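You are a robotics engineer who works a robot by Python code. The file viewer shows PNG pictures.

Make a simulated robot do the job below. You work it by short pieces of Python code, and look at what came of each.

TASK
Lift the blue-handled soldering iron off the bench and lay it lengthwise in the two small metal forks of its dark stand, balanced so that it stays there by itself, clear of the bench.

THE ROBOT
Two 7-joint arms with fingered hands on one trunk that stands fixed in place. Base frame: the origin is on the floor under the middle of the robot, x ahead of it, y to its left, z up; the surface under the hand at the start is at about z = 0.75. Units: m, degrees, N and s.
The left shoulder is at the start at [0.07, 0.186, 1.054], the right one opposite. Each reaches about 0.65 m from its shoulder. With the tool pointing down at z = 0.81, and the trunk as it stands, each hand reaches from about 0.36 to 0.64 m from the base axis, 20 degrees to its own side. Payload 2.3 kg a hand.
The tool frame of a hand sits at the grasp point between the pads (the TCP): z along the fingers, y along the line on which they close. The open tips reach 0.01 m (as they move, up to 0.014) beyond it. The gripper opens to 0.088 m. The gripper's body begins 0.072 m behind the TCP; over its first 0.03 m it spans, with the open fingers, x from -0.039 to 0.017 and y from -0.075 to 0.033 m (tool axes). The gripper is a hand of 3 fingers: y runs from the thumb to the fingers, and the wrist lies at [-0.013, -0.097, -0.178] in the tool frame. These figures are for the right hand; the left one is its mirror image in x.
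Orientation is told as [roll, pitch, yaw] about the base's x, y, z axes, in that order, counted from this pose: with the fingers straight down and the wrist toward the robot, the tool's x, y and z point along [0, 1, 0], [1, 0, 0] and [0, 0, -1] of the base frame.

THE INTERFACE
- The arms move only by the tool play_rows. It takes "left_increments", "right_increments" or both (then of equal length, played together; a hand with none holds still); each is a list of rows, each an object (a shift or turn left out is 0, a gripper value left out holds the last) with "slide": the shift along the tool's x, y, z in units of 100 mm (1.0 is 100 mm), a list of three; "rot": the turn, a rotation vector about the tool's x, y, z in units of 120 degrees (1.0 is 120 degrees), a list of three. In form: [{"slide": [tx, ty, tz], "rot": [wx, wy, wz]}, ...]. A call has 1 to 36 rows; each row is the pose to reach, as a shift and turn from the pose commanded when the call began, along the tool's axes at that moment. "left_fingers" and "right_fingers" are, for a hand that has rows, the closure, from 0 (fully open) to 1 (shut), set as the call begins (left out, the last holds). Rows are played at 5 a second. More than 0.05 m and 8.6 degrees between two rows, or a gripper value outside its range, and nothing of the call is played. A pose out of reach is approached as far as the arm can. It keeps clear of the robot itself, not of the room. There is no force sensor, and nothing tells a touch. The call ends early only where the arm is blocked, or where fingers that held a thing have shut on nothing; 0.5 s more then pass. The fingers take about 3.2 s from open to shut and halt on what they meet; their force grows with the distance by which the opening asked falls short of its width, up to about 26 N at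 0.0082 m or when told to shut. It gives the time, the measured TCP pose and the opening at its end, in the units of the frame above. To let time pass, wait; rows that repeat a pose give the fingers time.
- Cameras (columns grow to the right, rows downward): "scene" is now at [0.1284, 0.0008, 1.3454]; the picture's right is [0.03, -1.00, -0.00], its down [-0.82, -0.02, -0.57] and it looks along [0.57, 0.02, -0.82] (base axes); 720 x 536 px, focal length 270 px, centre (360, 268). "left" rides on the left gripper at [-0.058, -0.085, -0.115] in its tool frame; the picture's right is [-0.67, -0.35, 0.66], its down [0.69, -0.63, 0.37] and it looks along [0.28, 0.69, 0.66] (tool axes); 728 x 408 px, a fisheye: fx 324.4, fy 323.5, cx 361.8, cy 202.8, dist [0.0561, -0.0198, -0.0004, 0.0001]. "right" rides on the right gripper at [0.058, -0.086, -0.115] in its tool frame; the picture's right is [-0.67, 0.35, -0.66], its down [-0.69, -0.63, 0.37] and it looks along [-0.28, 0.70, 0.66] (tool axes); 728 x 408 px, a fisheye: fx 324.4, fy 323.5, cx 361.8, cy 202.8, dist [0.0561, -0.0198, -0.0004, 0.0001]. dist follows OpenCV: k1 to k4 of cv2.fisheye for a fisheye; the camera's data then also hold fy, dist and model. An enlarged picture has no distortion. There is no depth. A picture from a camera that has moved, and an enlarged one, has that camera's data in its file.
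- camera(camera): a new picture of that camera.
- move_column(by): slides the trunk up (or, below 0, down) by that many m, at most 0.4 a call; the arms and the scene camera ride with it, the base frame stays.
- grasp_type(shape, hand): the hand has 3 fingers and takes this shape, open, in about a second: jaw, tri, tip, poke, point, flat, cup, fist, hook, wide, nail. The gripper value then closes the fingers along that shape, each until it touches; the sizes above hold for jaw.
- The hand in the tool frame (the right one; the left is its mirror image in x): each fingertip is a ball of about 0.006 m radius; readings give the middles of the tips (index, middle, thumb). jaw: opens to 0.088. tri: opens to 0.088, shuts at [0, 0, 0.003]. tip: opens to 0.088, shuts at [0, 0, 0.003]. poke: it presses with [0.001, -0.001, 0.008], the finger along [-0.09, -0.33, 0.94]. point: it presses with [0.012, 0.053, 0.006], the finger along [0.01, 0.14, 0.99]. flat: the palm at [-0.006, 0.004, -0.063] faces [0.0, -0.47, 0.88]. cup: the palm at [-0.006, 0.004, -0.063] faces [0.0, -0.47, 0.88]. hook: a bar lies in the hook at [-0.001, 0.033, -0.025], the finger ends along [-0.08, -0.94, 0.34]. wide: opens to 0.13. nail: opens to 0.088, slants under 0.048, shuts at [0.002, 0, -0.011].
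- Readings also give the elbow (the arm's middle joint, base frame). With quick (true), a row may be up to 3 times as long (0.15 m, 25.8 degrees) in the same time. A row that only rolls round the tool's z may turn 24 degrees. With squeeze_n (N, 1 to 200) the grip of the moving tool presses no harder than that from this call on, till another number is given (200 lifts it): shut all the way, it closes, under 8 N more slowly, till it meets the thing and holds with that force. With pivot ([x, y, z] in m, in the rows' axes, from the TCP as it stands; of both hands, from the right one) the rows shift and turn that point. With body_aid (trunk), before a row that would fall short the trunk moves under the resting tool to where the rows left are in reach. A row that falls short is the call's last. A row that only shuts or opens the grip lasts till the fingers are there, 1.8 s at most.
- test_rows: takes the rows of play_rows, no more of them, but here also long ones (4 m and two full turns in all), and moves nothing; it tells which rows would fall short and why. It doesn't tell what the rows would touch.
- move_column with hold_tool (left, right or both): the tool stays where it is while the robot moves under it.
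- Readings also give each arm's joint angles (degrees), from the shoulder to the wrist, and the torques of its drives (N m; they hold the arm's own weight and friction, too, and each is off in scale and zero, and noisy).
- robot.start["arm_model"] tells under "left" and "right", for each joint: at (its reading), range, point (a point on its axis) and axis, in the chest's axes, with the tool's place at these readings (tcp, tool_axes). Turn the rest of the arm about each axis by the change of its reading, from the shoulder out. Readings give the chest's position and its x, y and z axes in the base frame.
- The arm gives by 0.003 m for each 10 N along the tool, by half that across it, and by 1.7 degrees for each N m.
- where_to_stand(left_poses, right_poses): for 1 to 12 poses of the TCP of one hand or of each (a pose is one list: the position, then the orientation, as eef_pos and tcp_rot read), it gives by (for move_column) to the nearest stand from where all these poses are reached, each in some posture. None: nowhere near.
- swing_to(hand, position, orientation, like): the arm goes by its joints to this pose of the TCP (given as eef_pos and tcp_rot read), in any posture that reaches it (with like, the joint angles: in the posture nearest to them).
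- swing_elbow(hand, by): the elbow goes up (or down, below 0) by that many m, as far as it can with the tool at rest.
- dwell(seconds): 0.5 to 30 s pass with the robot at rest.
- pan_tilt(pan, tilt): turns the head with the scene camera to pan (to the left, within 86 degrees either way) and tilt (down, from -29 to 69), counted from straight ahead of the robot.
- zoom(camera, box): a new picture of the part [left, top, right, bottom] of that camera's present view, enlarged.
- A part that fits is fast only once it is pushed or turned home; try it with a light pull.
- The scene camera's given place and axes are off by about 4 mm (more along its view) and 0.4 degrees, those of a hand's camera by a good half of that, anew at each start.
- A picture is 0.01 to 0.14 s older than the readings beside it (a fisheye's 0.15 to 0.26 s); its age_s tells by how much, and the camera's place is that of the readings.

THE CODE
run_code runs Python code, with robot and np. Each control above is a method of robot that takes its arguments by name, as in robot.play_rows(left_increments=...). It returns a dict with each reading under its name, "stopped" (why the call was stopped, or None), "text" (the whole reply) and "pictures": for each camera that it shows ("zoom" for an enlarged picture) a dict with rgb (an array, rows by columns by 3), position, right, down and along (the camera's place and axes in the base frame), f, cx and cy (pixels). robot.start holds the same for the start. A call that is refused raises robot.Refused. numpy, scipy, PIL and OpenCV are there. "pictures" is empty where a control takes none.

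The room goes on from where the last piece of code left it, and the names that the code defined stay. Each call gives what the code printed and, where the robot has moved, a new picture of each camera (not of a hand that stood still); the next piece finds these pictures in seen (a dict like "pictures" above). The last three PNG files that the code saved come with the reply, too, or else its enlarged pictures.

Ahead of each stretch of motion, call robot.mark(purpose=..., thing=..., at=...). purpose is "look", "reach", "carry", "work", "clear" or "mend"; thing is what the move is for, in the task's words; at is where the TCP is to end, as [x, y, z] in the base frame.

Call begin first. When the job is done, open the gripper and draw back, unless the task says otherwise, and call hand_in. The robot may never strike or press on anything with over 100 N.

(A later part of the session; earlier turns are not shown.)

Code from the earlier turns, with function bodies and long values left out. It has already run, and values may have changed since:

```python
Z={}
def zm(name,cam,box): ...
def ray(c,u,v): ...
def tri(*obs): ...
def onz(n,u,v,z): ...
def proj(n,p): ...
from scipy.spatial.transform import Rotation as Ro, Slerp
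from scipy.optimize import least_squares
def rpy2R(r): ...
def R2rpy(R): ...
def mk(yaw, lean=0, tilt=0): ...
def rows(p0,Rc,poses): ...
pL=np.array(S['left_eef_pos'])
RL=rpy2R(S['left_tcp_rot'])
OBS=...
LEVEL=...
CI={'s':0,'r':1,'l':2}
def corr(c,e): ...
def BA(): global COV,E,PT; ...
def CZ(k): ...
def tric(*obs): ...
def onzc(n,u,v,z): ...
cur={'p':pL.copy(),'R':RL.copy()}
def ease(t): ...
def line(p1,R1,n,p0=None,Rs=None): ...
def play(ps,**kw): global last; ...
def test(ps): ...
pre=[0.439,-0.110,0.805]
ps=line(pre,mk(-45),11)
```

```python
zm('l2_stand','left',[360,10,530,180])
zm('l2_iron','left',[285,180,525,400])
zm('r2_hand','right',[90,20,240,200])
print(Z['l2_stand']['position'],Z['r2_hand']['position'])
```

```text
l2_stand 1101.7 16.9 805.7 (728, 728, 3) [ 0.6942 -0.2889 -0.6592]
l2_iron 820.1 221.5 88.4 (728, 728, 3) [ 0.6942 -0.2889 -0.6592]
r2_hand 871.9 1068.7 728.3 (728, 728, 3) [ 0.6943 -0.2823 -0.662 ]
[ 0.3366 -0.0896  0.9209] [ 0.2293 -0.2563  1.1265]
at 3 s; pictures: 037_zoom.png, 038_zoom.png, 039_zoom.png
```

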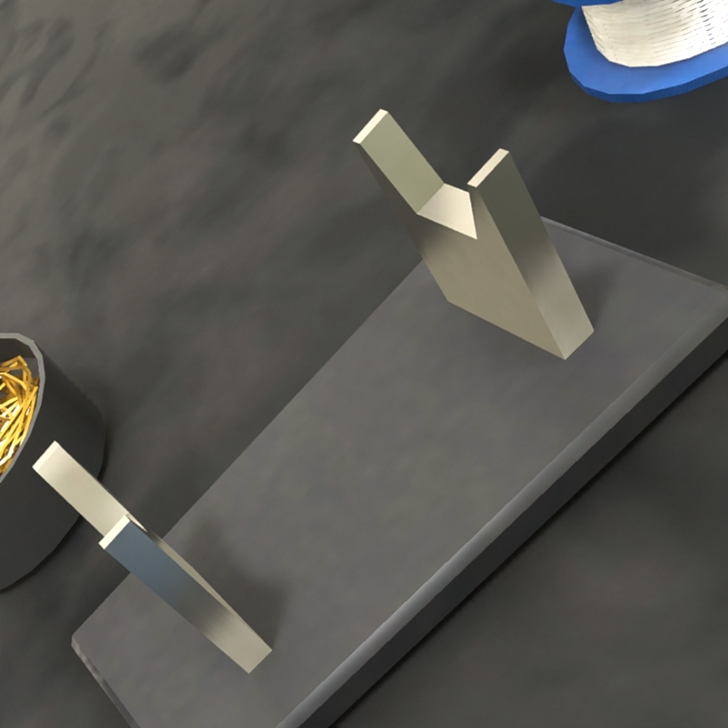

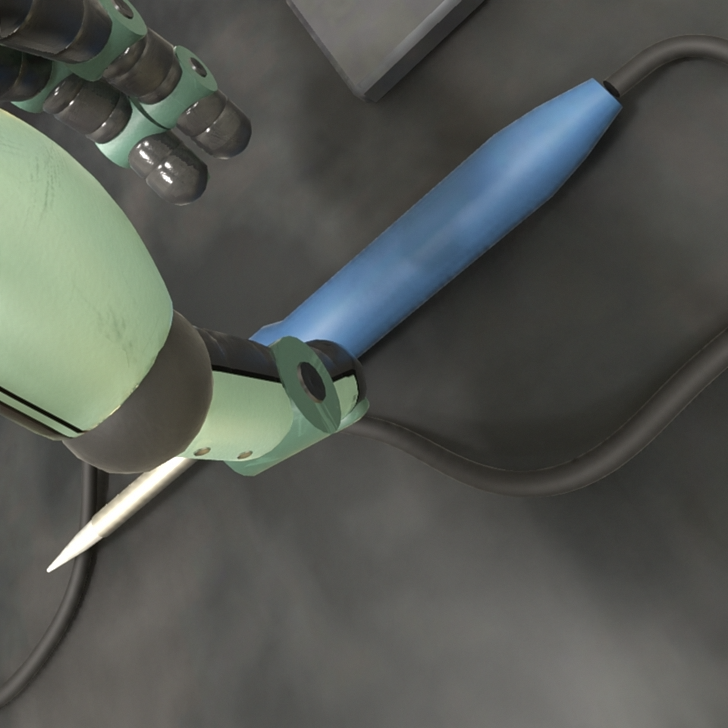

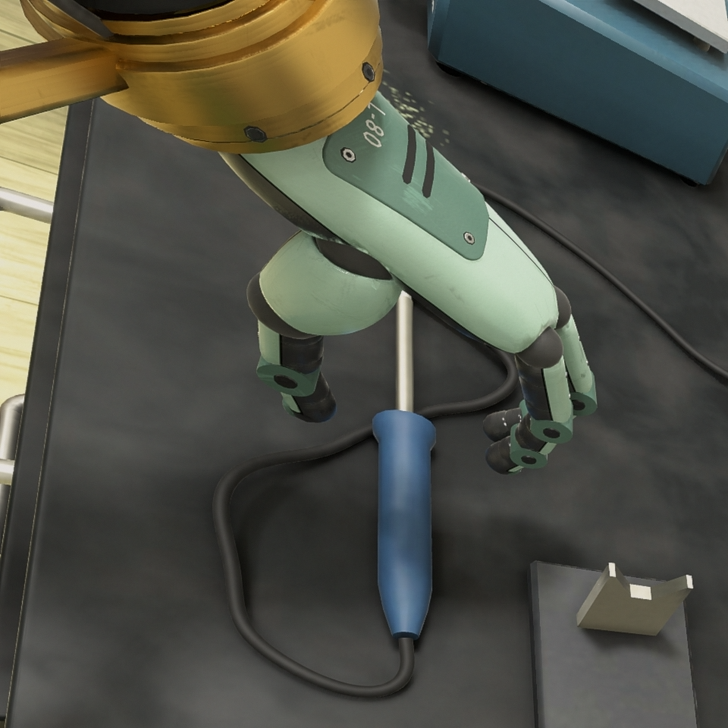

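```python
OBS['A_near'].append(('l2_stand',116,532));OBS['A_far'].append(('l2_stand',46,456))
OBS['B_near'].append(('l2_stand',488.5,169));OBS['B_far'].append(('l2_stand',370,127))
OBS['A_foot'].append(('l2_stand',272,650));OBS['B_foot'].append(('l2_stand',594,331))
OBS['tip'].append(('l2_iron',48,571))
BA()
col=tric(('s_iron',319,227),('l_iron',79,313),('l_tip',603,375));print('collar',col)
end=tric(('s_iron',569,440),('r_iron',433,649),('l_iron',584,344),('l2_iron',607,92));print('end',end)
print('cord',tric(('s_iron',303,370),('r_iron',200,418)))
def tipsW(r):
    return np.array(r['left_eef_pos'])+np.array(r['left_fingertips'])@rpy2R(r['left_tcp_rot']).T
for t in tipsW(last): print(t,proj(CZ('l2_iron'),t),proj(CZ('r2_hand'),t))
# handle diameter
a=onzc('r_iron',395,480,col[0][2]);b=onzc('r_iron',469,480,col[0][2]);print(np.linalg.norm(a-b),(a+b)/2)
a=onzc('r_iron',387,362,col[0][2]);b=onzc('r_iron',475,372,col[0][2]);print(np.linalg.norm(a-b),(a+b)/2)
for uv in [(380,428),(450,467),(530,484),(620,447)]:
    q=onzc('l2_iron',*uv,0.752);print(mk(-45).T@(q-[0.439,-0.110,0.76]))
```

```text
cost 10.7740411825047 max 0.7787321072296436
[[ 1.5735 -2.2256  0.171 ]
 [ 0.4275 -3.8064  2.7186]
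 [ 0.934  -0.3821  4.1804]] [[ 0.2275  0.0785  0.1804]
 [ 0.2144 -0.003   0.051 ]
 [ 0.0784  0.0848  0.1169]]
A_near [ 0.4484 -0.1875  0.8063] [0.7039 0.8647 1.7928]
A_far [ 0.4695 -0.2085  0.8064] [0.7674 0.9286 1.7958]
A_bot [ 0.4589 -0.198   0.7924] [0.7399 0.9097 1.8476]
B_near [ 0.3965 -0.2393  0.8008] [0.6717 0.9838 1.7489]
B_far [ 0.4176 -0.2604  0.8009] [0.7282 1.0382 1.7527]
A_foot [ 0.4456 -0.1888  0.7615] [0.6662 0.8856 1.8483]
B_foot [ 0.3937 -0.2406  0.7615] [0.66   1.0239 1.8367]
tip [ 0.5254 -0.0262  0.7602] [0.8083 0.6844 1.9761]
d1 [ 0.6451 -0.1798  0.8393] [1.2303 1.0223 1.9041]
d2 [ 0.606  -0.2186  0.8393] [1.1755 1.0641 1.8967]
d3 [ 0.6062 -0.219   0.8178] [1.1583 1.0721 1.9256]
d4 [ 0.645  -0.1797  0.8178] [1.2108 1.0307 1.9318]
t380 [ 0.5956 -0.2286  0.7799] [1.112  1.0983 1.9705]
p1 [ 0.3139 -0.2448  0.7589] [0.6596 1.0256 1.8803]
p2 [ 0.2649 -0.2938  0.7589] [0.737  1.1825 1.8763]
p3 [ 0.23   -0.2589  0.7589] [0.7129 1.0953 1.8743]
p4 [ 0.2789 -0.21    0.7589] [0.6084 0.9468 1.8767]
collar (array([ 0.4642, -0.0873,  0.7606]), array([0.1921, 0.2613, 0.0693]))
end (array([ 0.3961, -0.155 ,  0.7608]), array([0.228 , 0.4422, 0.2946, 0.2875]))
cord (array([ 0.409 , -0.0792,  0.7642]), array([4.8417, 4.8417]))
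[ 0.4536 -0.1319  0.802 ] [233.5427 134.4728] [499.565  461.1008]
[ 0.464  -0.1216  0.801 ] [189.9847 182.4383] [497.9578 431.1708]
[ 0.4177 -0.0889  0.8031] [335.441  388.9883] [306.5292 405.1917]
0.017331072560843763 [ 0.4345 -0.1173  0.7606]
0.020919113630000614 [ 0.4618 -0.0899  0.7606]
[ 0.0202 -0.019   0.008 ]
[ 0.0106 -0.0335  0.008 ]
[-0.0017 -0.0441  0.008 ]
[-0.0197 -0.0475  0.008 ]
at 3 s; pictures: none, as the robot has not moved
```

```python
g=np.array([0.4428,-0.1112,0.7627])
robot.mark(purpose='reach',thing='blue-handled soldering iron',at=list(g))
play(line(g,mk(-45),6))
zm('l3_grip','left',[290,150,470,350])
zm('r3_grip','right',[110,70,200,180])
```

```text
time: 5.1
left_eef_pos: [0.4419, -0.11, 0.7626]
left_tcp_rot: [0.2, 0.0, -45.0]
left_width: 0.0426
left_shape: jaw
left_fingertips: [[-0.0052, 0.028, 0.0028], [0.0094, 0.0281, 0.0039], [-0.0002, -0.0278, 0.0017]]
left_joint angles: [94.6, -10.8, 49.3, 66.7, 77.9, 24.1, -127.6]
left_joint torques: [6.27, -0.68, 2.03, -1.59, -0.1, -0.37, 0.0]
left_elbow: [0.291, 0.1287, 1.0579]
right_eef_pos: [0.3146, -0.3142, 1.0122]
right_tcp_rot: [0.1, 0.1, 0.1]
right_width: 0.0879
right_shape: jaw
right_fingertips: [[0.0046, 0.0487, 0.003], [-0.0081, 0.05, 0.0027], [-0.0002, -0.05, 0.0012]]
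right_joint angles: [159.7, -18.8, -65.5, 125.9, -109.8, 63.1, 84.5]
right_joint torques: [2.95, -0.14, -0.91, -2.09, 0.35, 0.08, 0.0]
right_elbow: [0.157, -0.1324, 1.2601]
left joints allow a turn about the tool's z of: [0.0, -50.0]
trunk travel left (down, up): [-0.612, 0.228]
chest position: [0.0046, -0.0012, 1.0545]
chest axes: [[1.0, 0.0, -0.0044], [0.0, 1.0, 0.0017], [0.0044, -0.0017, 1.0]]
head pan, tilt: [1.7, 55.2]
aim [ 0.4428 -0.1112  0.7627] [  0.   0. -45.] stopped None
l3_grip 1085.6 294.3 184.2 (728, 728, 3) [ 0.6938 -0.2884 -0.6598]
r3_grip 1537.2 1554.1 833.3 (728, 728, 3) [ 0.6945 -0.2825 -0.6618]
at 5 s; pictures: scene, left, 041_zoom.png, 042_zoom.png
```

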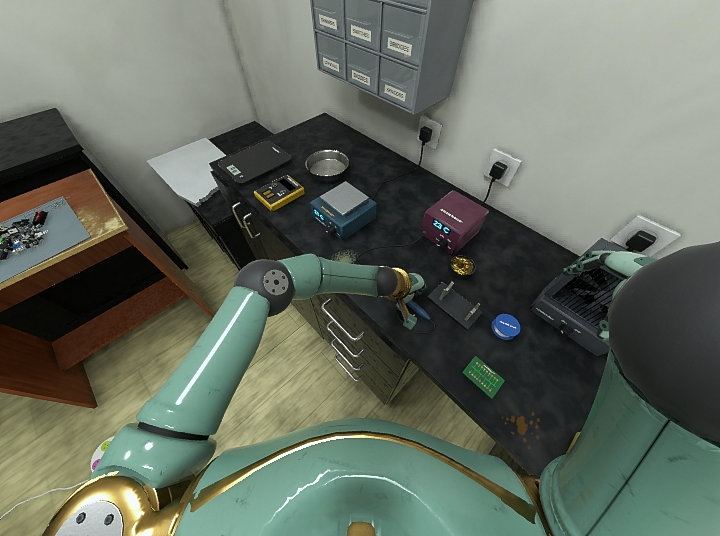

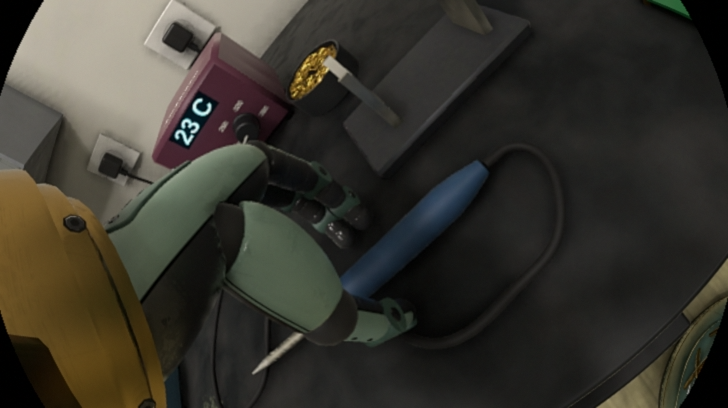

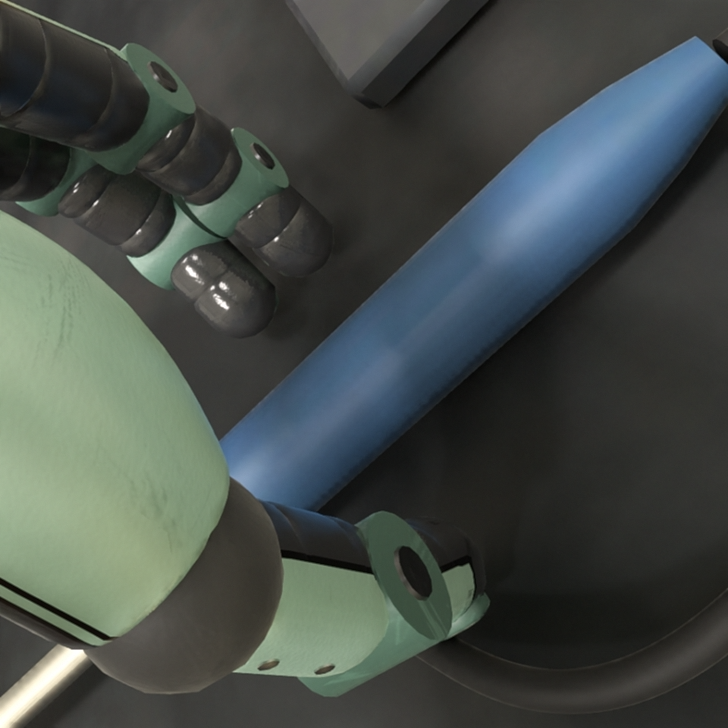

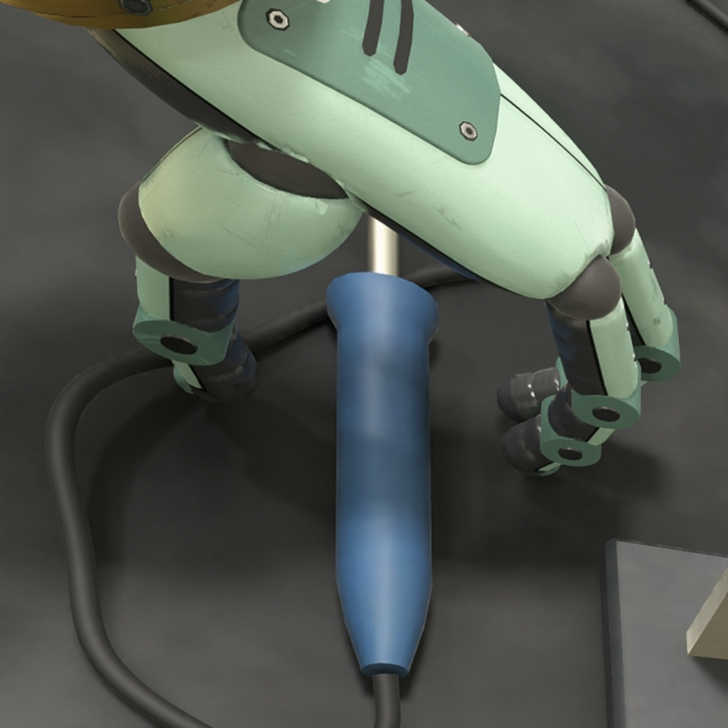

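```python
robot.mark(purpose='reach',thing='blue-handled soldering iron',at=list(g))
play([(cur['p'],cur['R'])],left_fingers=1.0,squeeze_n=15)
zm('l4_grip','left',[240,130,510,390])
zm('r4_grip','right',[110,70,200,180])
```

```text
time: 7.3
left_eef_pos: [0.442, -0.11, 0.7624]
left_tcp_rot: [0.1, 0.0, -45.0]
left_width: 0.0119
left_shape: jaw
left_fingertips: [[-0.0045, 0.01, 0.003], [0.0091, 0.0109, 0.0034], [-0.0008, -0.0128, 0.002]]
left_joint angles: [94.6, -10.8, 49.2, 66.8, 77.8, 24.1, -127.6]
left_joint torques: [6.91, -0.51, 2.13, -1.47, -0.16, -0.33, 0.02]
left_elbow: [0.2906, 0.1224, 1.0585]
right_eef_pos: [0.3147, -0.3142, 1.0122]
right_tcp_rot: [0.1, 0.1, 0.1]
right_width: 0.0879
right_shape: jaw
right_fingertips: [[0.0046, 0.0487, 0.003], [-0.0081, 0.05, 0.0027], [-0.0002, -0.05, 0.0012]]
right_joint angles: [159.8, -18.8, -65.5, 125.9, -109.8, 63.1, 84.5]
right_joint torques: [3.15, -0.23, -1.14, -2.12, 0.34, 0.08, 0.0]
right_elbow: [0.157, -0.1324, 1.2601]
left joints allow a turn about the tool's z of: [0.0, -50.0]
trunk travel left (down, up): [-0.612, 0.228]
chest position: [0.0047, -0.0013, 1.0545]
chest axes: [[1.0, 0.0, -0.0046], [0.0, 1.0, 0.0018], [0.0046, -0.0018, 1.0]]
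head pan, tilt: [1.7, 55.2]
aim [ 0.4428 -0.1112  0.7627] [  0.   0. -45.] stopped None
l4_grip 743.0 323.9 198.4 (728, 728, 3) [ 0.6938 -0.2884 -0.6598]
r4_grip 1537.2 1554.1 833.3 (728, 728, 3) [ 0.6944 -0.2824 -0.6618]
at 7 s; pictures: scene, left, 045_zoom.png, 046_zoom.png
```

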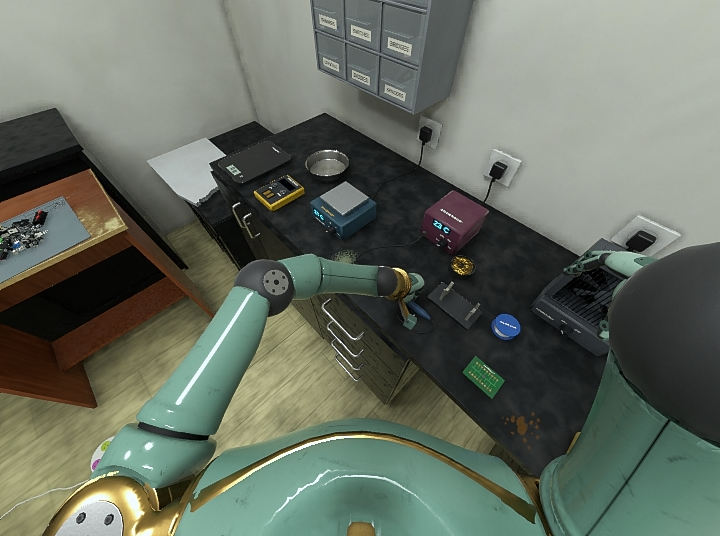

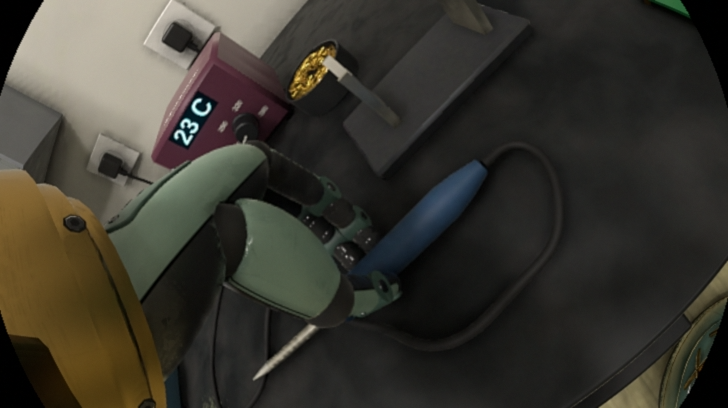

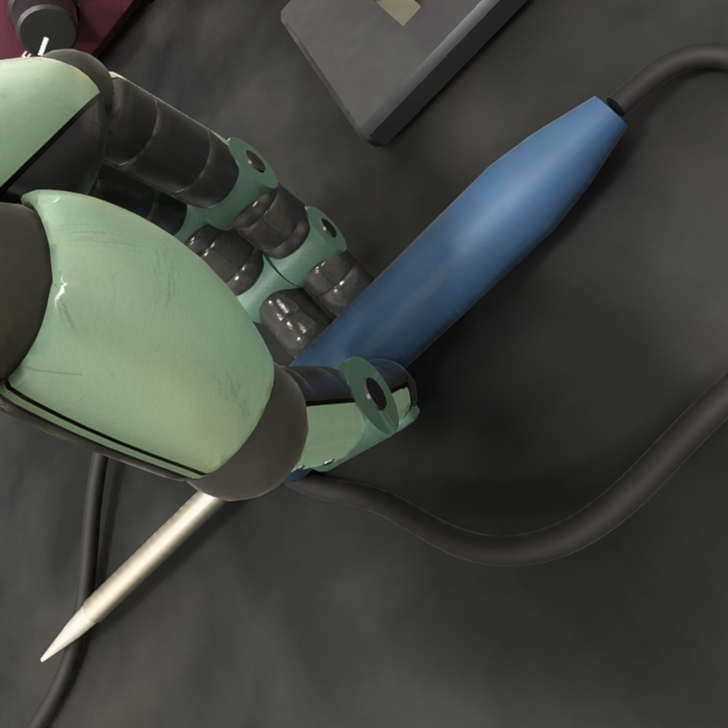

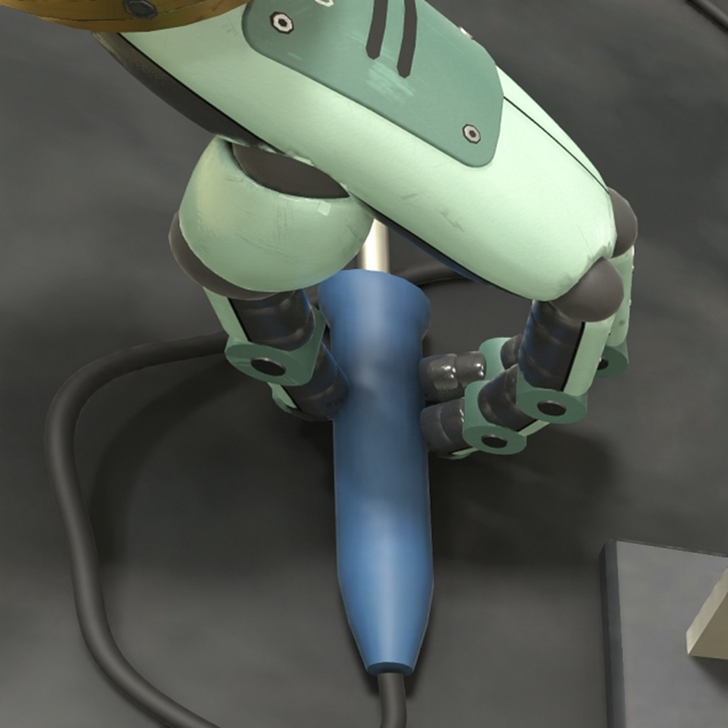

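```python
def toTool(p,r=None):
    r=r or last
    return rpy2R(r['left_tcp_rot']).T@(np.array(p)-np.array(r['left_eef_pos']))
e=tric(('l4_grip',610,110),('r4_grip',392,667));print(e,toTool(e[0]))
e0=tric(('l3_grip',719,54),('r3_grip',386,668));print(e0)
o,d=ray(CZ('l4_grip'),42,660)
L=np.linalg.norm(PT['tip']-end[0]);print(L)
def onsphere(o,d,c,L):
    b=d@(o-c);return o+d*(-b+np.sqrt(b*b-((o-c)@(o-c)-L*L)))
t=onsphere(o,d,e[0],L);print(t,toTool(t))
zm('l4_close','left',[330,215,420,315])
```

```text
(array([ 0.3966, -0.1563,  0.763 ]), array([0.1518, 0.1518])) [-0.0649  0.0006 -0.0007]
(array([ 0.3954, -0.156 ,  0.7636]), array([0.0683, 0.0683]))
0.18245827151720334
[ 0.5246 -0.0264  0.758 ] [ 0.1175 -0.0007  0.0046]
l4_close 2241.3 267.7 -84.2 (728, 728, 3) [ 0.6938 -0.2884 -0.6598]
at 7 s; pictures: 048_zoom.png
```

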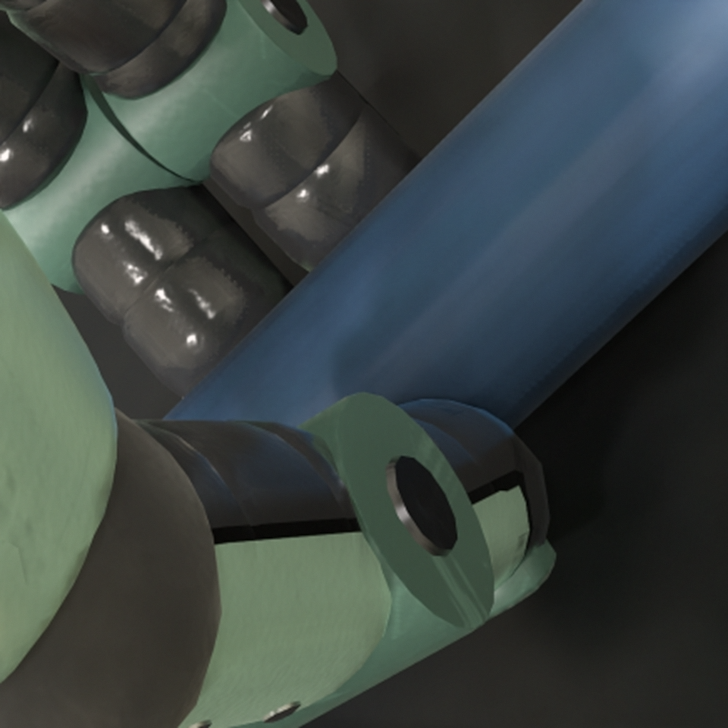

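```python
U=np.array([1,1,0])/np.sqrt(2);V=np.array([1,-1,0])/np.sqrt(2);W=np.array([0,0,1.])
def bez(ctrl,R1,n):
    ctrl=[cur['p']]+[np.array(c,float) for c in ctrl];sl=Slerp([0,1],Ro.from_matrix([cur['R'],R1]));out=[]
    for i in range(1,n+1):
        s=ease(i/n);c=ctrl
        while len(c)>1:c=[a+(b-a)*s for a,b in zip(c,c[1:])]
        out.append((c[0],sl(s).as_matrix()))
    return out
up=g+0.066*W-0.03*U+0.005*V
ps=bez([g+0.05*W,up],mk(-45,5),9)
if test(ps):
    robot.mark(purpose='carry',thing='blue-handled soldering iron',at=list(up))
    play(ps)
    zm('l5_grip','left',[240,130,510,390])
    zm('r5','right',[80,40,270,250])
```

```text
every row is in reach
left fingertips at the last pose, as now bent (base frame): [[0.428, -0.146, 0.827], [0.438, -0.137, 0.827], [0.415, -0.127, 0.826]]
time: 9.4
left_eef_pos: [0.424, -0.1366, 0.8301]
left_tcp_rot: [0.1, -4.8, -45.0]
left_width: 0.0118
left_shape: jaw
left_fingertips: [[-0.0045, 0.01, 0.003], [0.0091, 0.0109, 0.0034], [-0.0008, -0.0128, 0.002]]
left_joint angles: [106.6, -10.0, 54.6, 79.8, 69.3, 28.4, -111.6]
left_joint torques: [6.4, 0.67, 2.4, -1.68, -0.18, -0.31, -0.01]
left_elbow: [0.289, 0.1289, 1.1062]
right_eef_pos: [0.3146, -0.3143, 1.0122]
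right_tcp_rot: [0.1, 0.1, 0.0]
right_width: 0.0879
right_shape: jaw
right_fingertips: [[0.0046, 0.0487, 0.003], [-0.0081, 0.05, 0.0027], [-0.0002, -0.05, 0.0012]]
right_joint angles: [159.7, -18.9, -65.5, 125.9, -109.8, 63.1, 84.5]
right_joint torques: [2.97, -0.83, -1.08, -2.05, 0.35, 0.08, 0.01]
right_elbow: [0.157, -0.1324, 1.2601]
left joints allow a turn about the tool's z of: [10.0, -50.0]
trunk travel left (down, up): [-0.612, 0.228]
chest position: [0.0045, -0.0014, 1.0545]
chest axes: [[1.0, 0.0, -0.0044], [0.0, 1.0, 0.0019], [0.0044, -0.0019, 1.0]]
head pan, tilt: [1.7, 55.2]
aim [ 0.4251 -0.1359  0.8287] [  0.  -5. -45.] stopped None
l5_grip 743.0 323.9 198.4 (728, 728, 3) [ 0.7306 -0.3269 -0.5995]
r5 749.5 946.2 566.7 (728, 728, 3) [ 0.6943 -0.2824 -0.6619]
at 9 s; pictures: scene, left, 051_zoom.png, 052_zoom.png
```

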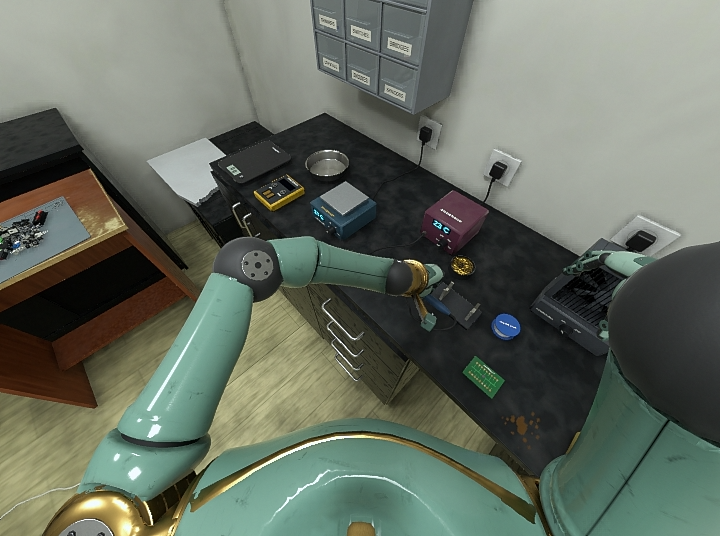

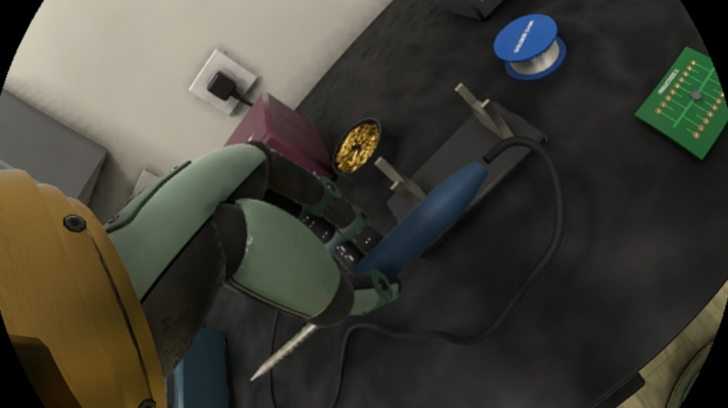

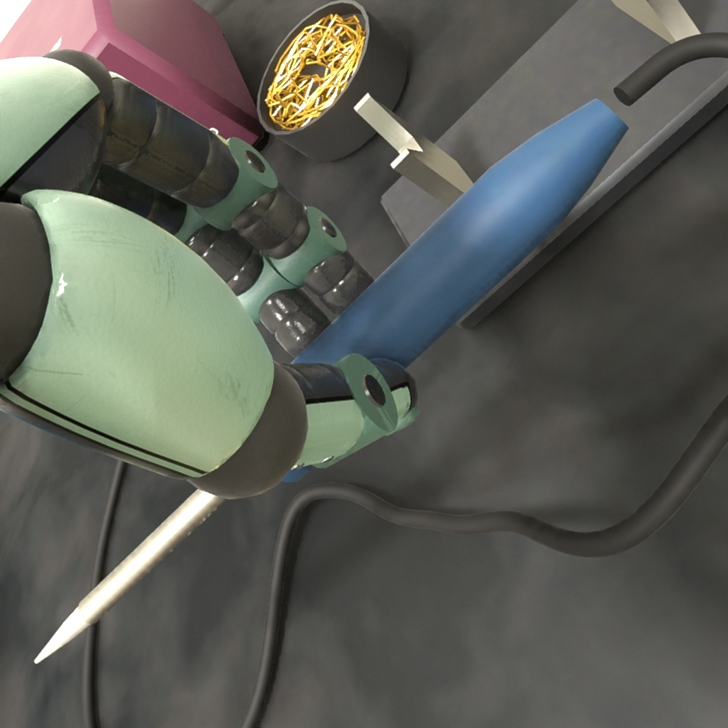

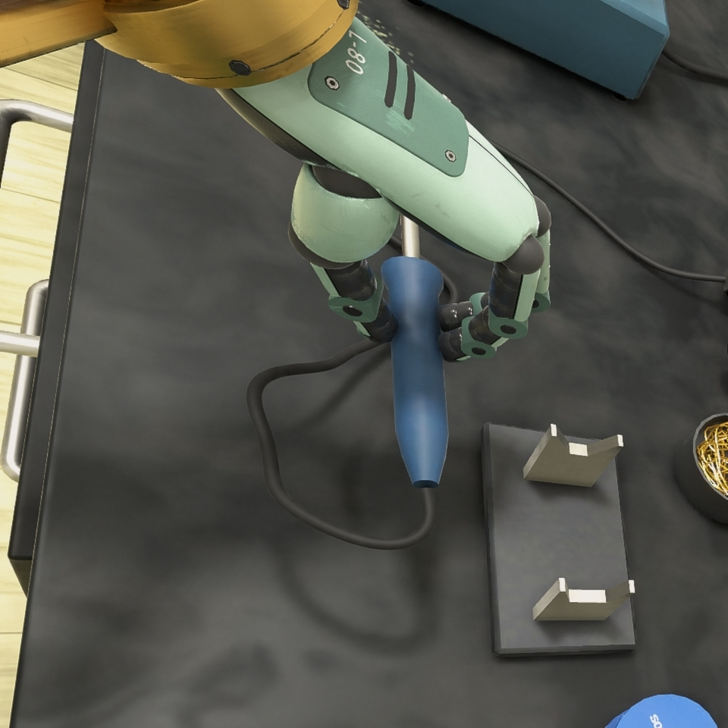

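```python
def plane(n,a,b):
    o,d1=ray(CZ(n),*a);_,d2=ray(CZ(n),*b);nn=np.cross(d1,d2);return o,nn/np.linalg.norm(nn)
def hit(n,uv,pl):
    o,d=ray(CZ(n),*uv);return o+d*((pl[0]-o)@pl[1])/(d@pl[1])
zm('r5b','right',[120,75,200,185])
zm('l5_stand','left',[360,65,530,215])
zm('s5','scene',[395,265,475,335])
```

```text
r5b 1646.0 1585.3 825.7 (728, 728, 3) [ 0.6943 -0.2824 -0.6619]
l5_stand 1208.8 6.9 635.5 (728, 728, 3) [ 0.7306 -0.3269 -0.5995]
s5 2068.4 -214.3 23.0 (536, 720, 3) [ 0.5667  0.0189 -0.8237]
at 9 s; pictures: 054_zoom.png, 055_zoom.png, 056_zoom.png
```

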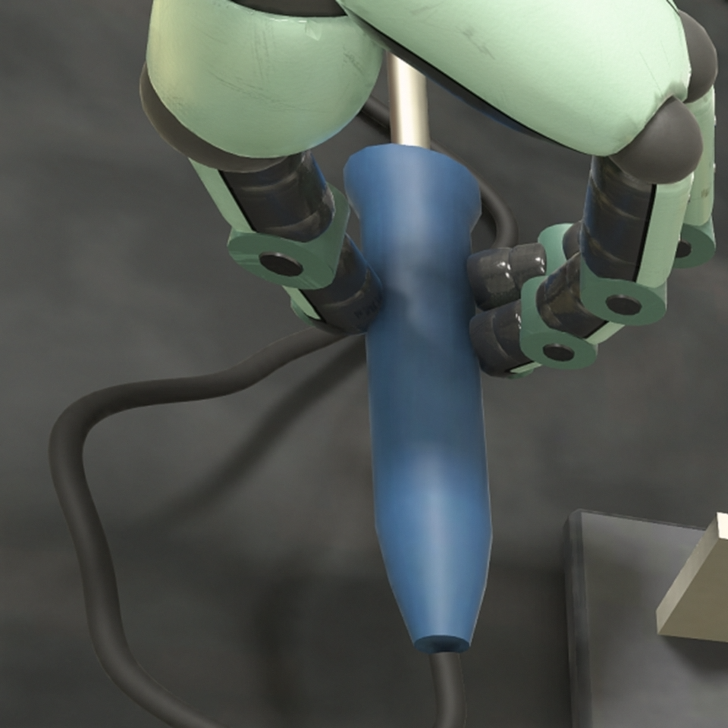

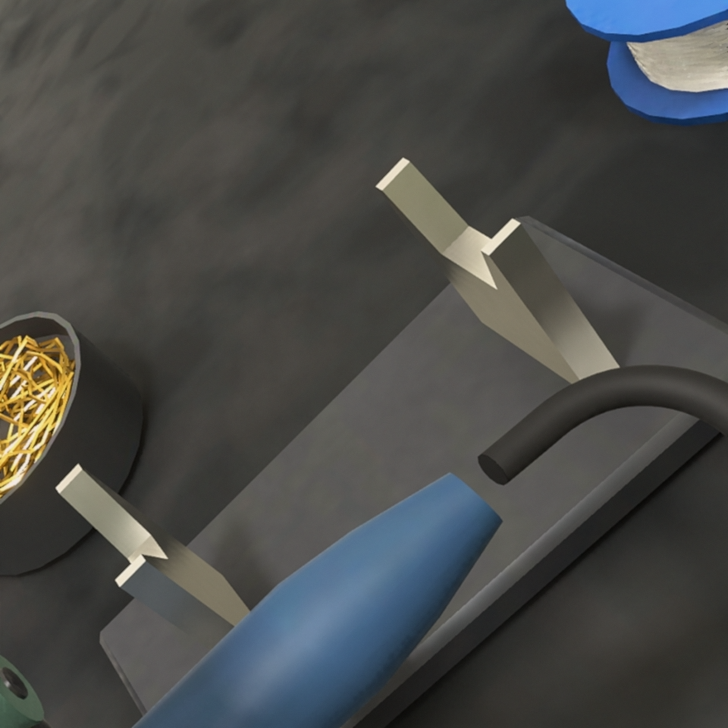

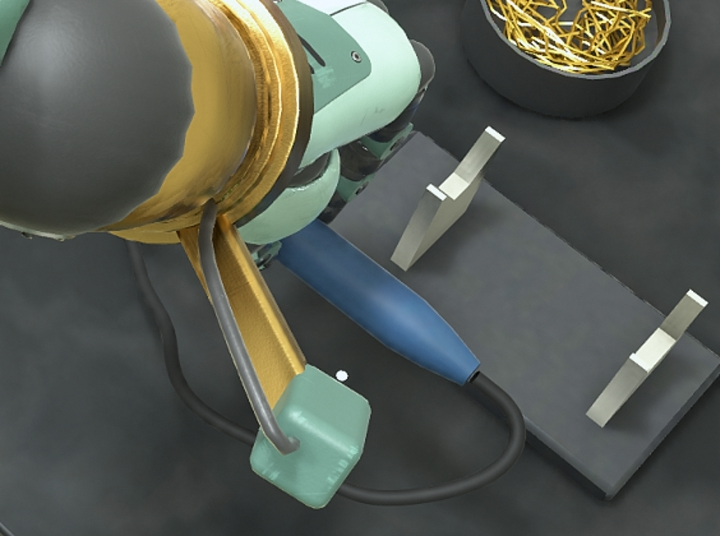

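```python
for n,uv in (('A_near',(130,571)),('A_far',(69,478)),('B_near',(501,237)),('B_far',(393,174))):
    print(n,proj(CZ('l5_stand'),PT[n]),uv)
for n,uv in (('A_near',(554,430)),('A_far',(620,441)),('B_near',(562,584)),('B_far',(631,587))):
    print(n,proj(CZ('r5'),PT[n]),uv)
An=tric(('l5_stand',130,571),('r5',554,430),('s5',436,192));Af=tric(('l5_stand',69,478),('r5',620,441),('s5',495,134))
Bn=tric(('l5_stand',501,237),('r5',562,584),('s5',640,362));Bf=tric(('l5_stand',393,174),('r5',631,587),('s5',698,298))
print(An,Af,Bn,Bf,sep='\n')
e=tric(('l5_stand',477,496),('r5b',443,644),('s5',471,375));print(e,toTool(e[0]))
pl=plane('r5b',(443,644),(406,80))
t=hit('l5_grip',(35,662),pl);print(t,toTool(t),np.linalg.norm(t-e[0]))
o,d=ray(CZ('l5_grip'),35,662);t2=onsphere(o,d,e[0],L);print(t2,toTool(t2))
pl2=plane('l5_grip',(35,662),(613,112))
for uv in [(406,80),(413,185),(434,535)]:print(toTool(hit('r5b',uv,pl2)))
Bb=tric(('s_stand',534,315),('r_stand',472,526),('l2_stand',430,198));print('B bottom far corner',Bb)
```

```text
A_near [118.0632 589.42  ] (130, 571)
A_far [ 57.7575 495.901 ] (69, 478)
B_near [486.6197 259.2164] (501, 237)
B_far [380.2826 193.9595] (393, 174)
A_near [553.5611 430.114 ] (554, 430)
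A_far [620.3855 440.3507] (620, 441)
B_near [561.7991 584.7316] (562, 584)
B_far [631.6736 586.3518] (631, 587)
(array([ 0.4466, -0.1881,  0.8082]), array([2.0536, 0.6946, 1.6361]))
(array([ 0.4671, -0.2091,  0.8084]), array([1.9978, 0.4299, 1.7282]))
(array([ 0.3942, -0.2389,  0.8043]), array([1.4753, 0.9029, 1.2526]))
(array([ 0.4149, -0.26  ,  0.804 ]), array([1.3702, 0.5068, 1.3214]))
(array([ 0.379 , -0.1816,  0.8261]), array([0.9626, 0.933 , 0.3455])) [-0.0636 -0.0003  0.0039]
[ 0.503  -0.0507  0.827 ] [ 0.1166 -0.0051  0.0028] 0.18031908634886304
[ 0.5054 -0.05    0.8257] [ 0.1188 -0.0041  0.0043]
[ 0.0562 -0.0032  0.0039]
[ 0.0323 -0.0024  0.0043]
[-0.0412 -0.0004  0.0051]
B bottom far corner (array([ 0.4125, -0.2554,  0.7873]), array([0.3077, 0.163 , 0.1538]))
at 9 s; pictures: none, as the robot has not moved
```

```python
zm('l5_pcb','left',[628,45,728,160])
```

```text
l5_pcb 368.1 -61.5 789.2 (728, 728, 3) [ 0.7306 -0.3269 -0.5995]
at 9 s; pictures: 057_zoom.png
```

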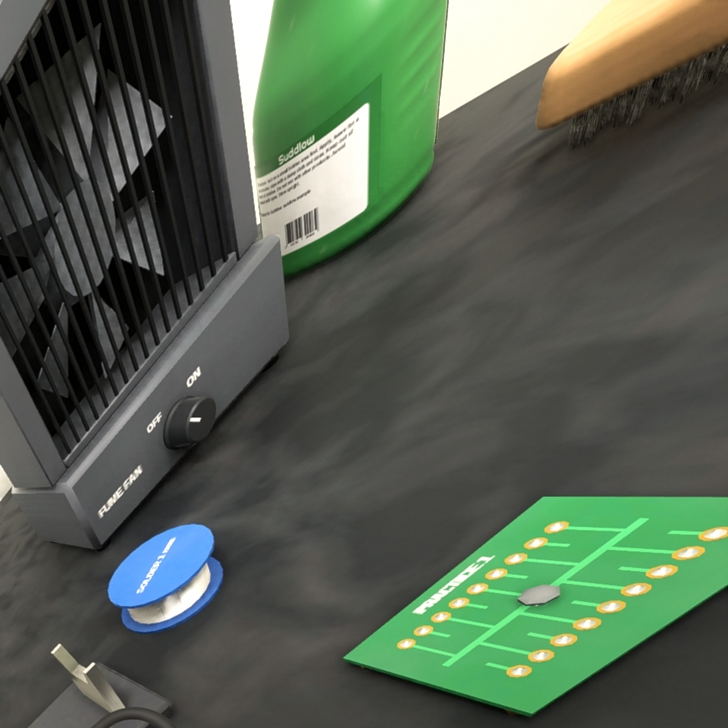

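```python
EX={}
def CZ(k): return corr(Z[k],EX.get(k[:2],E[CI[k[0]]]))
def pnp(tag,obs):
    e0=E[CI[tag[0]]]
    def res(e):
        r=list((e-e0)/np.array([.003]*3+[np.radians(.4)]*3))
        for k,n,u,v in obs:r+=list(proj(corr(Z[k],e),PT[n])-[u,v])
        return np.array(r)
    s=least_squares(res,e0,x_scale=.001);EX[tag]=s.x
    k=obs[0][0]
    print(tag,'shift',1000*(corr(Z[k],s.x)['position']-corr(Z[k],e0)['position']),np.degrees(s.x[3:]-e0[3:]),'res',np.abs(s.fun[6:]).max())
pnp('l5',[('l5_stand','A_near',130,571),('l5_stand','A_far',69,478),('l5_stand','B_near',501,237),('l5_stand','B_far',393,174),('l5_pcb','p1',344,658),('l5_pcb','p2',542,497),('l5_pcb','p4',532,714)])
pnp('r5',[('r5','A_near',554,430),('r5','A_far',620,441),('r5','B_near',562,584),('r5','B_far',631,587)])
pnp('s5',[('s5','A_near',436,192),('s5','A_far',495,134),('s5','B_near',640,362),('s5','B_far',698,298)])
A=(PT['A_near']+PT['A_far'])/2;B=(PT['B_near']+PT['B_far'])/2
U=A-B;U[2]=0;print(np.linalg.norm(U),np.degrees(np.arctan2(U[1],U[0])));U/=np.linalg.norm(U);V=np.cross(U,W)
def st(p):
    d=np.array(p)-[A[0],A[1],0];return np.array([d@U,d@V,d[2]])
e=tric(('l5_stand',477,496),('r5b',443,644),('s5',471,375));print(e,toTool(e[0]),st(e[0]))
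pl=plane('r5b',(443,644),(406,80))
t=hit('l5_grip',(35,662),pl);print(st(t),toTool(t),np.linalg.norm(t-e[0]))
o,d=ray(CZ('l5_grip'),35,662);t2=onsphere(o,d,e[0],L);print(st(t2),toTool(t2))
print('A bot',st(PT['A_bot']),'B bot corner',st(Bb[0]),'handle len',np.linalg.norm(col[0]-end[0]), st(cur['p']))
```

```text
l5 shift [ 2.0142  2.7546 -0.023 ] [-0.1101  0.0431  0.0391] res 0.9105422698915504
r5 shift [-0.6506 -0.0399  0.6126] [ 0.08    0.0419 -0.1004] res 0.646702407349153
s5 shift [-0.0208 -0.3804 -0.3428] [ 0.049  -0.0102  0.0603] res 0.40978575139183704
0.07340535670318206 44.933713515292624
(array([ 0.381 , -0.1812,  0.8233]), array([0.8749, 0.3699, 1.1887])) [-0.062   0.0006  0.0067] [-0.0433 -0.0669  0.8233]
[ 0.1393 -0.0737  0.8266] [ 0.1207 -0.0056  0.0033] 0.18282694991598344
[ 0.139  -0.0739  0.8268] [ 0.1204 -0.0058  0.003 ]
A bot [-0.0001 -0.0001  0.7924] B bot corner [-0.0734  0.0078  0.7873] handle len 0.09598695858212437 [ 0.0199 -0.0678  0.8287]
at 9 s; pictures: none, as the robot has not moved
```

```python
c0=Z['l_stand'];M0=np.array([c0['right'],c0['down'],c0['along']]).T
print(RL.T@(c0['position']-pL),RL.T@M0)
c=Z['l5_grip'];print(toTool(c['position']),rpy2R(last['left_tcp_rot']).T@np.array([c['right'],c['down'],c['along']]).T)
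for k,p,r in (('l2_iron',[0.4375,-0.1084,0.8048],[0.2,-0.1,-45]),('l3_grip',[0.4419,-0.11,0.7626],[0.2,0,-45]),('l4_grip',[0.442,-0.11,0.7624],[0.1,0,-45])):
    print(k,rpy2R(r).T@(Z[k]['position']-p))
print(cur['R'].T@(c['position']-cur['p']), cur['R'], rpy2R(last['left_tcp_rot']))
for pair in [(('l5_stand',477,496),('r5b',443,644)),(('l5_stand',477,496),('s5',471,375)),(('r5b',443,644),('s5',471,375))]:
    q=tric(*pair);print(st(q[0]),q[1])
```

```text
[-0.0585 -0.0847 -0.1144] [[-0.6695  0.6868  0.2828]
 [-0.3517 -0.6286  0.6936]
 [ 0.6542  0.3649  0.6624]]
[-0.0572 -0.0865 -0.1138] [[-0.6706  0.6853  0.2843]
 [-0.3482 -0.6291  0.695 ]
 [ 0.6551  0.367   0.6605]]
l2_iron [-0.0576 -0.0844 -0.1164]
l3_grip [-0.058  -0.0832 -0.1148]
l4_grip [-0.0582 -0.0832 -0.1148]
[-0.0587 -0.0863 -0.1155] [[ 0.7071  0.7044  0.0616]
 [ 0.7071 -0.7044 -0.0616]
 [ 0.      0.0872 -0.9962]] [[ 0.707   0.7046  0.0604]
 [ 0.7072 -0.7046 -0.0579]
 [ 0.0017  0.0837 -0.9965]]
[-0.0426 -0.0669  0.8228] [0.0735 0.0735]
[-0.0434 -0.0627  0.8174] [0.6268 0.6268]
[-0.0445 -0.0677  0.8258] [0.3343 0.3343]
at 9 s; pictures: none, as the robot has not moved
```

```python
def fromst(q): return np.array([A[0],A[1],0])+q[0]*U+q[1]*V+q[2]*W
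def goal(endW,tipW,end_st,roll=0):
    a=(tipW-endW)/np.linalg.norm(tipW-endW)
    ax=np.cross(a,U);Ra=Ro.from_rotvec(ax/np.linalg.norm(ax)*np.arcsin(np.linalg.norm(ax))).as_matrix()
    D=Ro.from_rotvec(-U*np.radians(roll)).as_matrix()@Ra
    return fromst(end_st)+D@(cur['p']-endW),D@cur['R']
eW=fromst([-0.0433,-0.067,0.8245]);tW=fromst([0.139,-0.0735,0.8265])
for roll in (13,15,17,19):
    ph,Rh=goal(eW,tW,[-0.106,0,0.815],roll);pf,_=goal(eW,tW,[-0.106,0.004,0.790],roll)
    print(roll,ph,R2rpy(Rh))
    ps=bez([cur['p']-0.05*U+0.015*V+0.005*W,ph+0.018*W-0.005*V],Rh,11)
    test(ps+[(pf,Rh)])
```

```text
13 [ 0.4291 -0.2287  0.8187] [ -0.1764 -18.0026 -47.0782]
every row is in reach
left fingertips at the last pose, as now bent (base frame): [[0.434, -0.242, 0.794], [0.445, -0.233, 0.795], [0.422, -0.223, 0.788]]
15 [ 0.429  -0.2286  0.8188] [ -0.1017 -20.0013 -47.1025]
every row is in reach
left fingertips at the last pose, as now bent (base frame): [[0.434, -0.241, 0.795], [0.444, -0.233, 0.795], [0.422, -0.223, 0.788]]
17 [ 0.4289 -0.2285  0.8188] [ -0.025  -22.0001 -47.13  ]
every row is in reach
left fingertips at the last pose, as now bent (base frame): [[0.434, -0.241, 0.795], [0.444, -0.233, 0.795], [0.422, -0.223, 0.787]]
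19 [ 0.4288 -0.2284  0.8188] [  0.0538 -23.9987 -47.1608]
every row is in reach
left fingertips at the last pose, as now bent (base frame): [[0.434, -0.241, 0.795], [0.444, -0.233, 0.796], [0.422, -0.223, 0.787]]
at 9 s; pictures: scene
```

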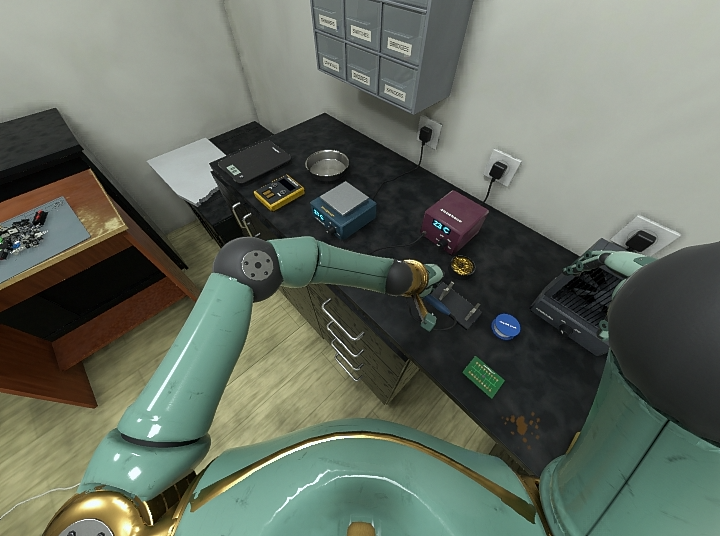

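```python
ph,Rh=goal(eW,tW,[-0.106,0,0.815],15)
ps=bez([cur['p']-0.05*U+0.015*V+0.005*W,ph+0.018*W-0.005*V],Rh,12)
robot.mark(purpose='carry',thing='blue-handled soldering iron',at=list(ph))
play(ps)
zm('l6_all','left',[235,120,520,395])
zm('r6','right',[150,100,270,260])
zm('s6','scene',[410,255,510,345])
```

```text
time: 12.1
left_eef_pos: [0.423, -0.2256, 0.8366]
left_tcp_rot: [-0.1, -19.9, -47.1]
left_width: 0.0114
left_shape: jaw
left_fingertips: [[-0.0051, 0.0098, 0.0027], [0.0075, 0.0114, 0.0029], [-0.0008, -0.0128, 0.002]]
left_joint angles: [93.2, -20.5, 62.0, 66.2, 37.9, 31.6, -94.8]
left_joint torques: [6.79, 0.21, 2.79, -0.96, -0.4, -0.06, 0.09]
left_elbow: [0.2778, 0.0872, 1.0568]
right_eef_pos: [0.3149, -0.3142, 1.0122]
right_tcp_rot: [0.1, 0.1, 0.1]
right_width: 0.0879
right_shape: jaw
right_fingertips: [[0.0046, 0.0487, 0.003], [-0.0081, 0.05, 0.0027], [-0.0002, -0.05, 0.0012]]
right_joint angles: [159.7, -19.0, -65.3, 126.1, -109.5, 62.9, 84.3]
right_joint torques: [2.75, 0.08, -1.17, -2.11, 0.29, 0.1, 0.0]
right_elbow: [0.1576, -0.1332, 1.2601]
left joints allow a turn about the tool's z of: [20.0, -20.0]
trunk travel left (down, up): [-0.612, 0.228]
chest position: [0.005, -0.0024, 1.0549]
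chest axes: [[1.0, 0.0, -0.0045], [0.0, 1.0, 0.0024], [0.0045, -0.0024, 1.0]]
head pan, tilt: [1.7, 55.2]
aim [ 0.4255 -0.225   0.8368] [ -0.1017 -20.0013 -47.1025] stopped None
l6_all 693.6 318.2 211.4 (728, 728, 3) [ 0.8061 -0.4509 -0.3834]
r6 1255.3 1030.5 471.6 (728, 728, 3) [ 0.6945 -0.2827 -0.6617]
s6 1608.8 -235.6 77.4 (536, 720, 3) [ 0.5666  0.0192 -0.8237]
at 12 s; pictures: scene, left, 064_zoom.png, 065_zoom.png, 066_zoom.png
```

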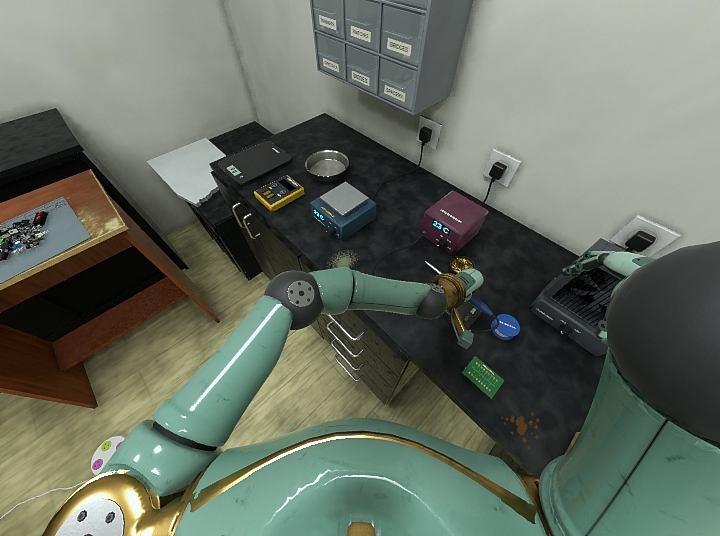

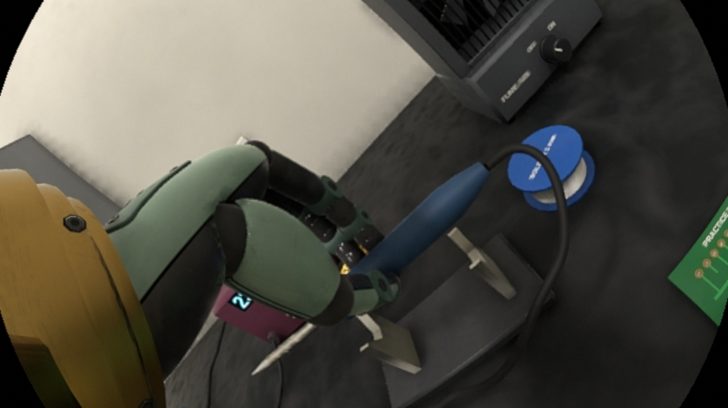

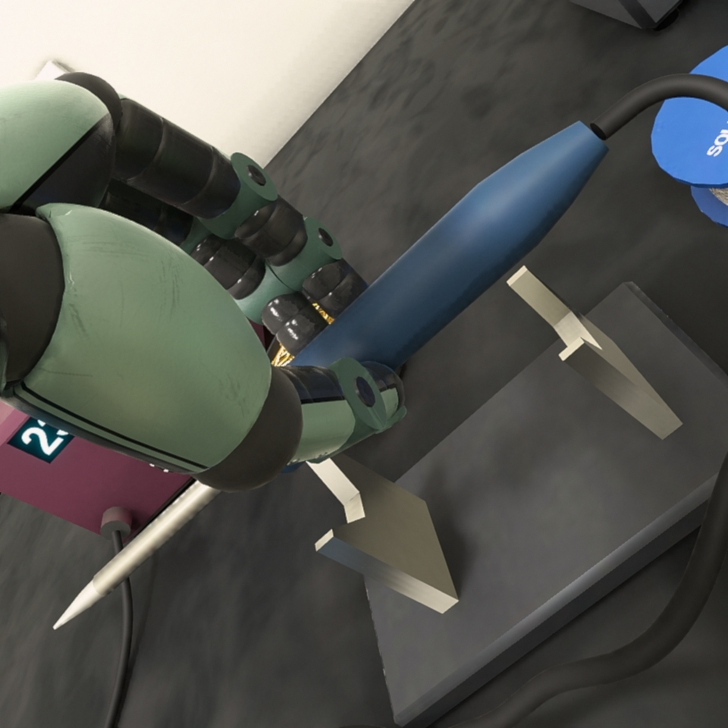

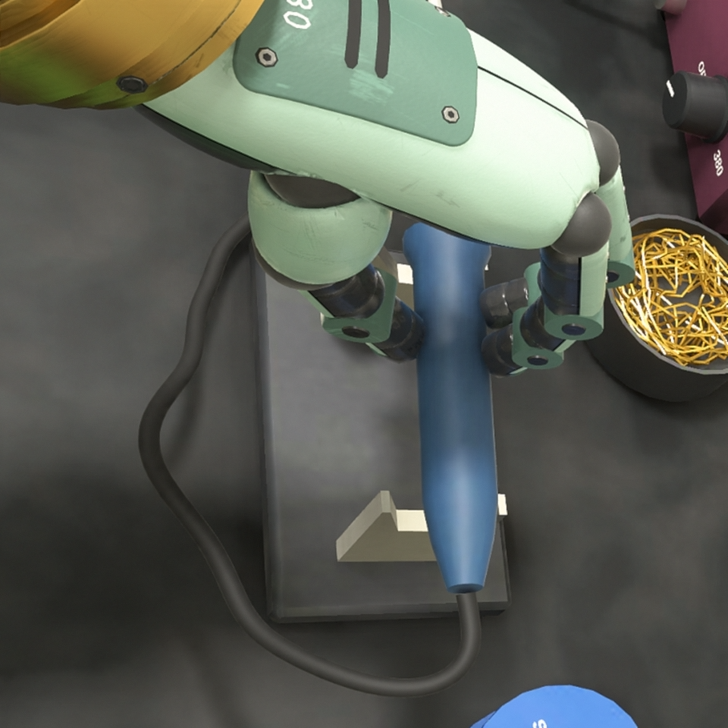

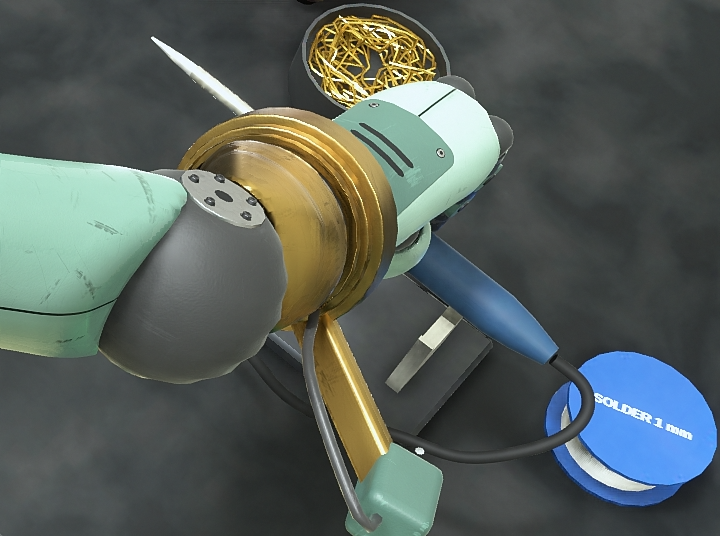

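```python
zm('l6_f','left',[345,215,525,385])
zm('l6_t','left',[225,280,335,390])
zm('l6_p','left',[650,250,700,300])
```

```text
l6_f 1100.3 62.8 -29.1 (728, 728, 3) [ 0.8061 -0.4509 -0.3834]
l6_t 1662.7 846.0 -404.2 (728, 728, 3) [ 0.8061 -0.4509 -0.3834]
l6_p 1508.8 -1775.6 -142.7 (728, 728, 3) [ 0.8061 -0.4509 -0.3834]
at 12 s; pictures: 068_zoom.png, 069_zoom.png, 070_zoom.png
```

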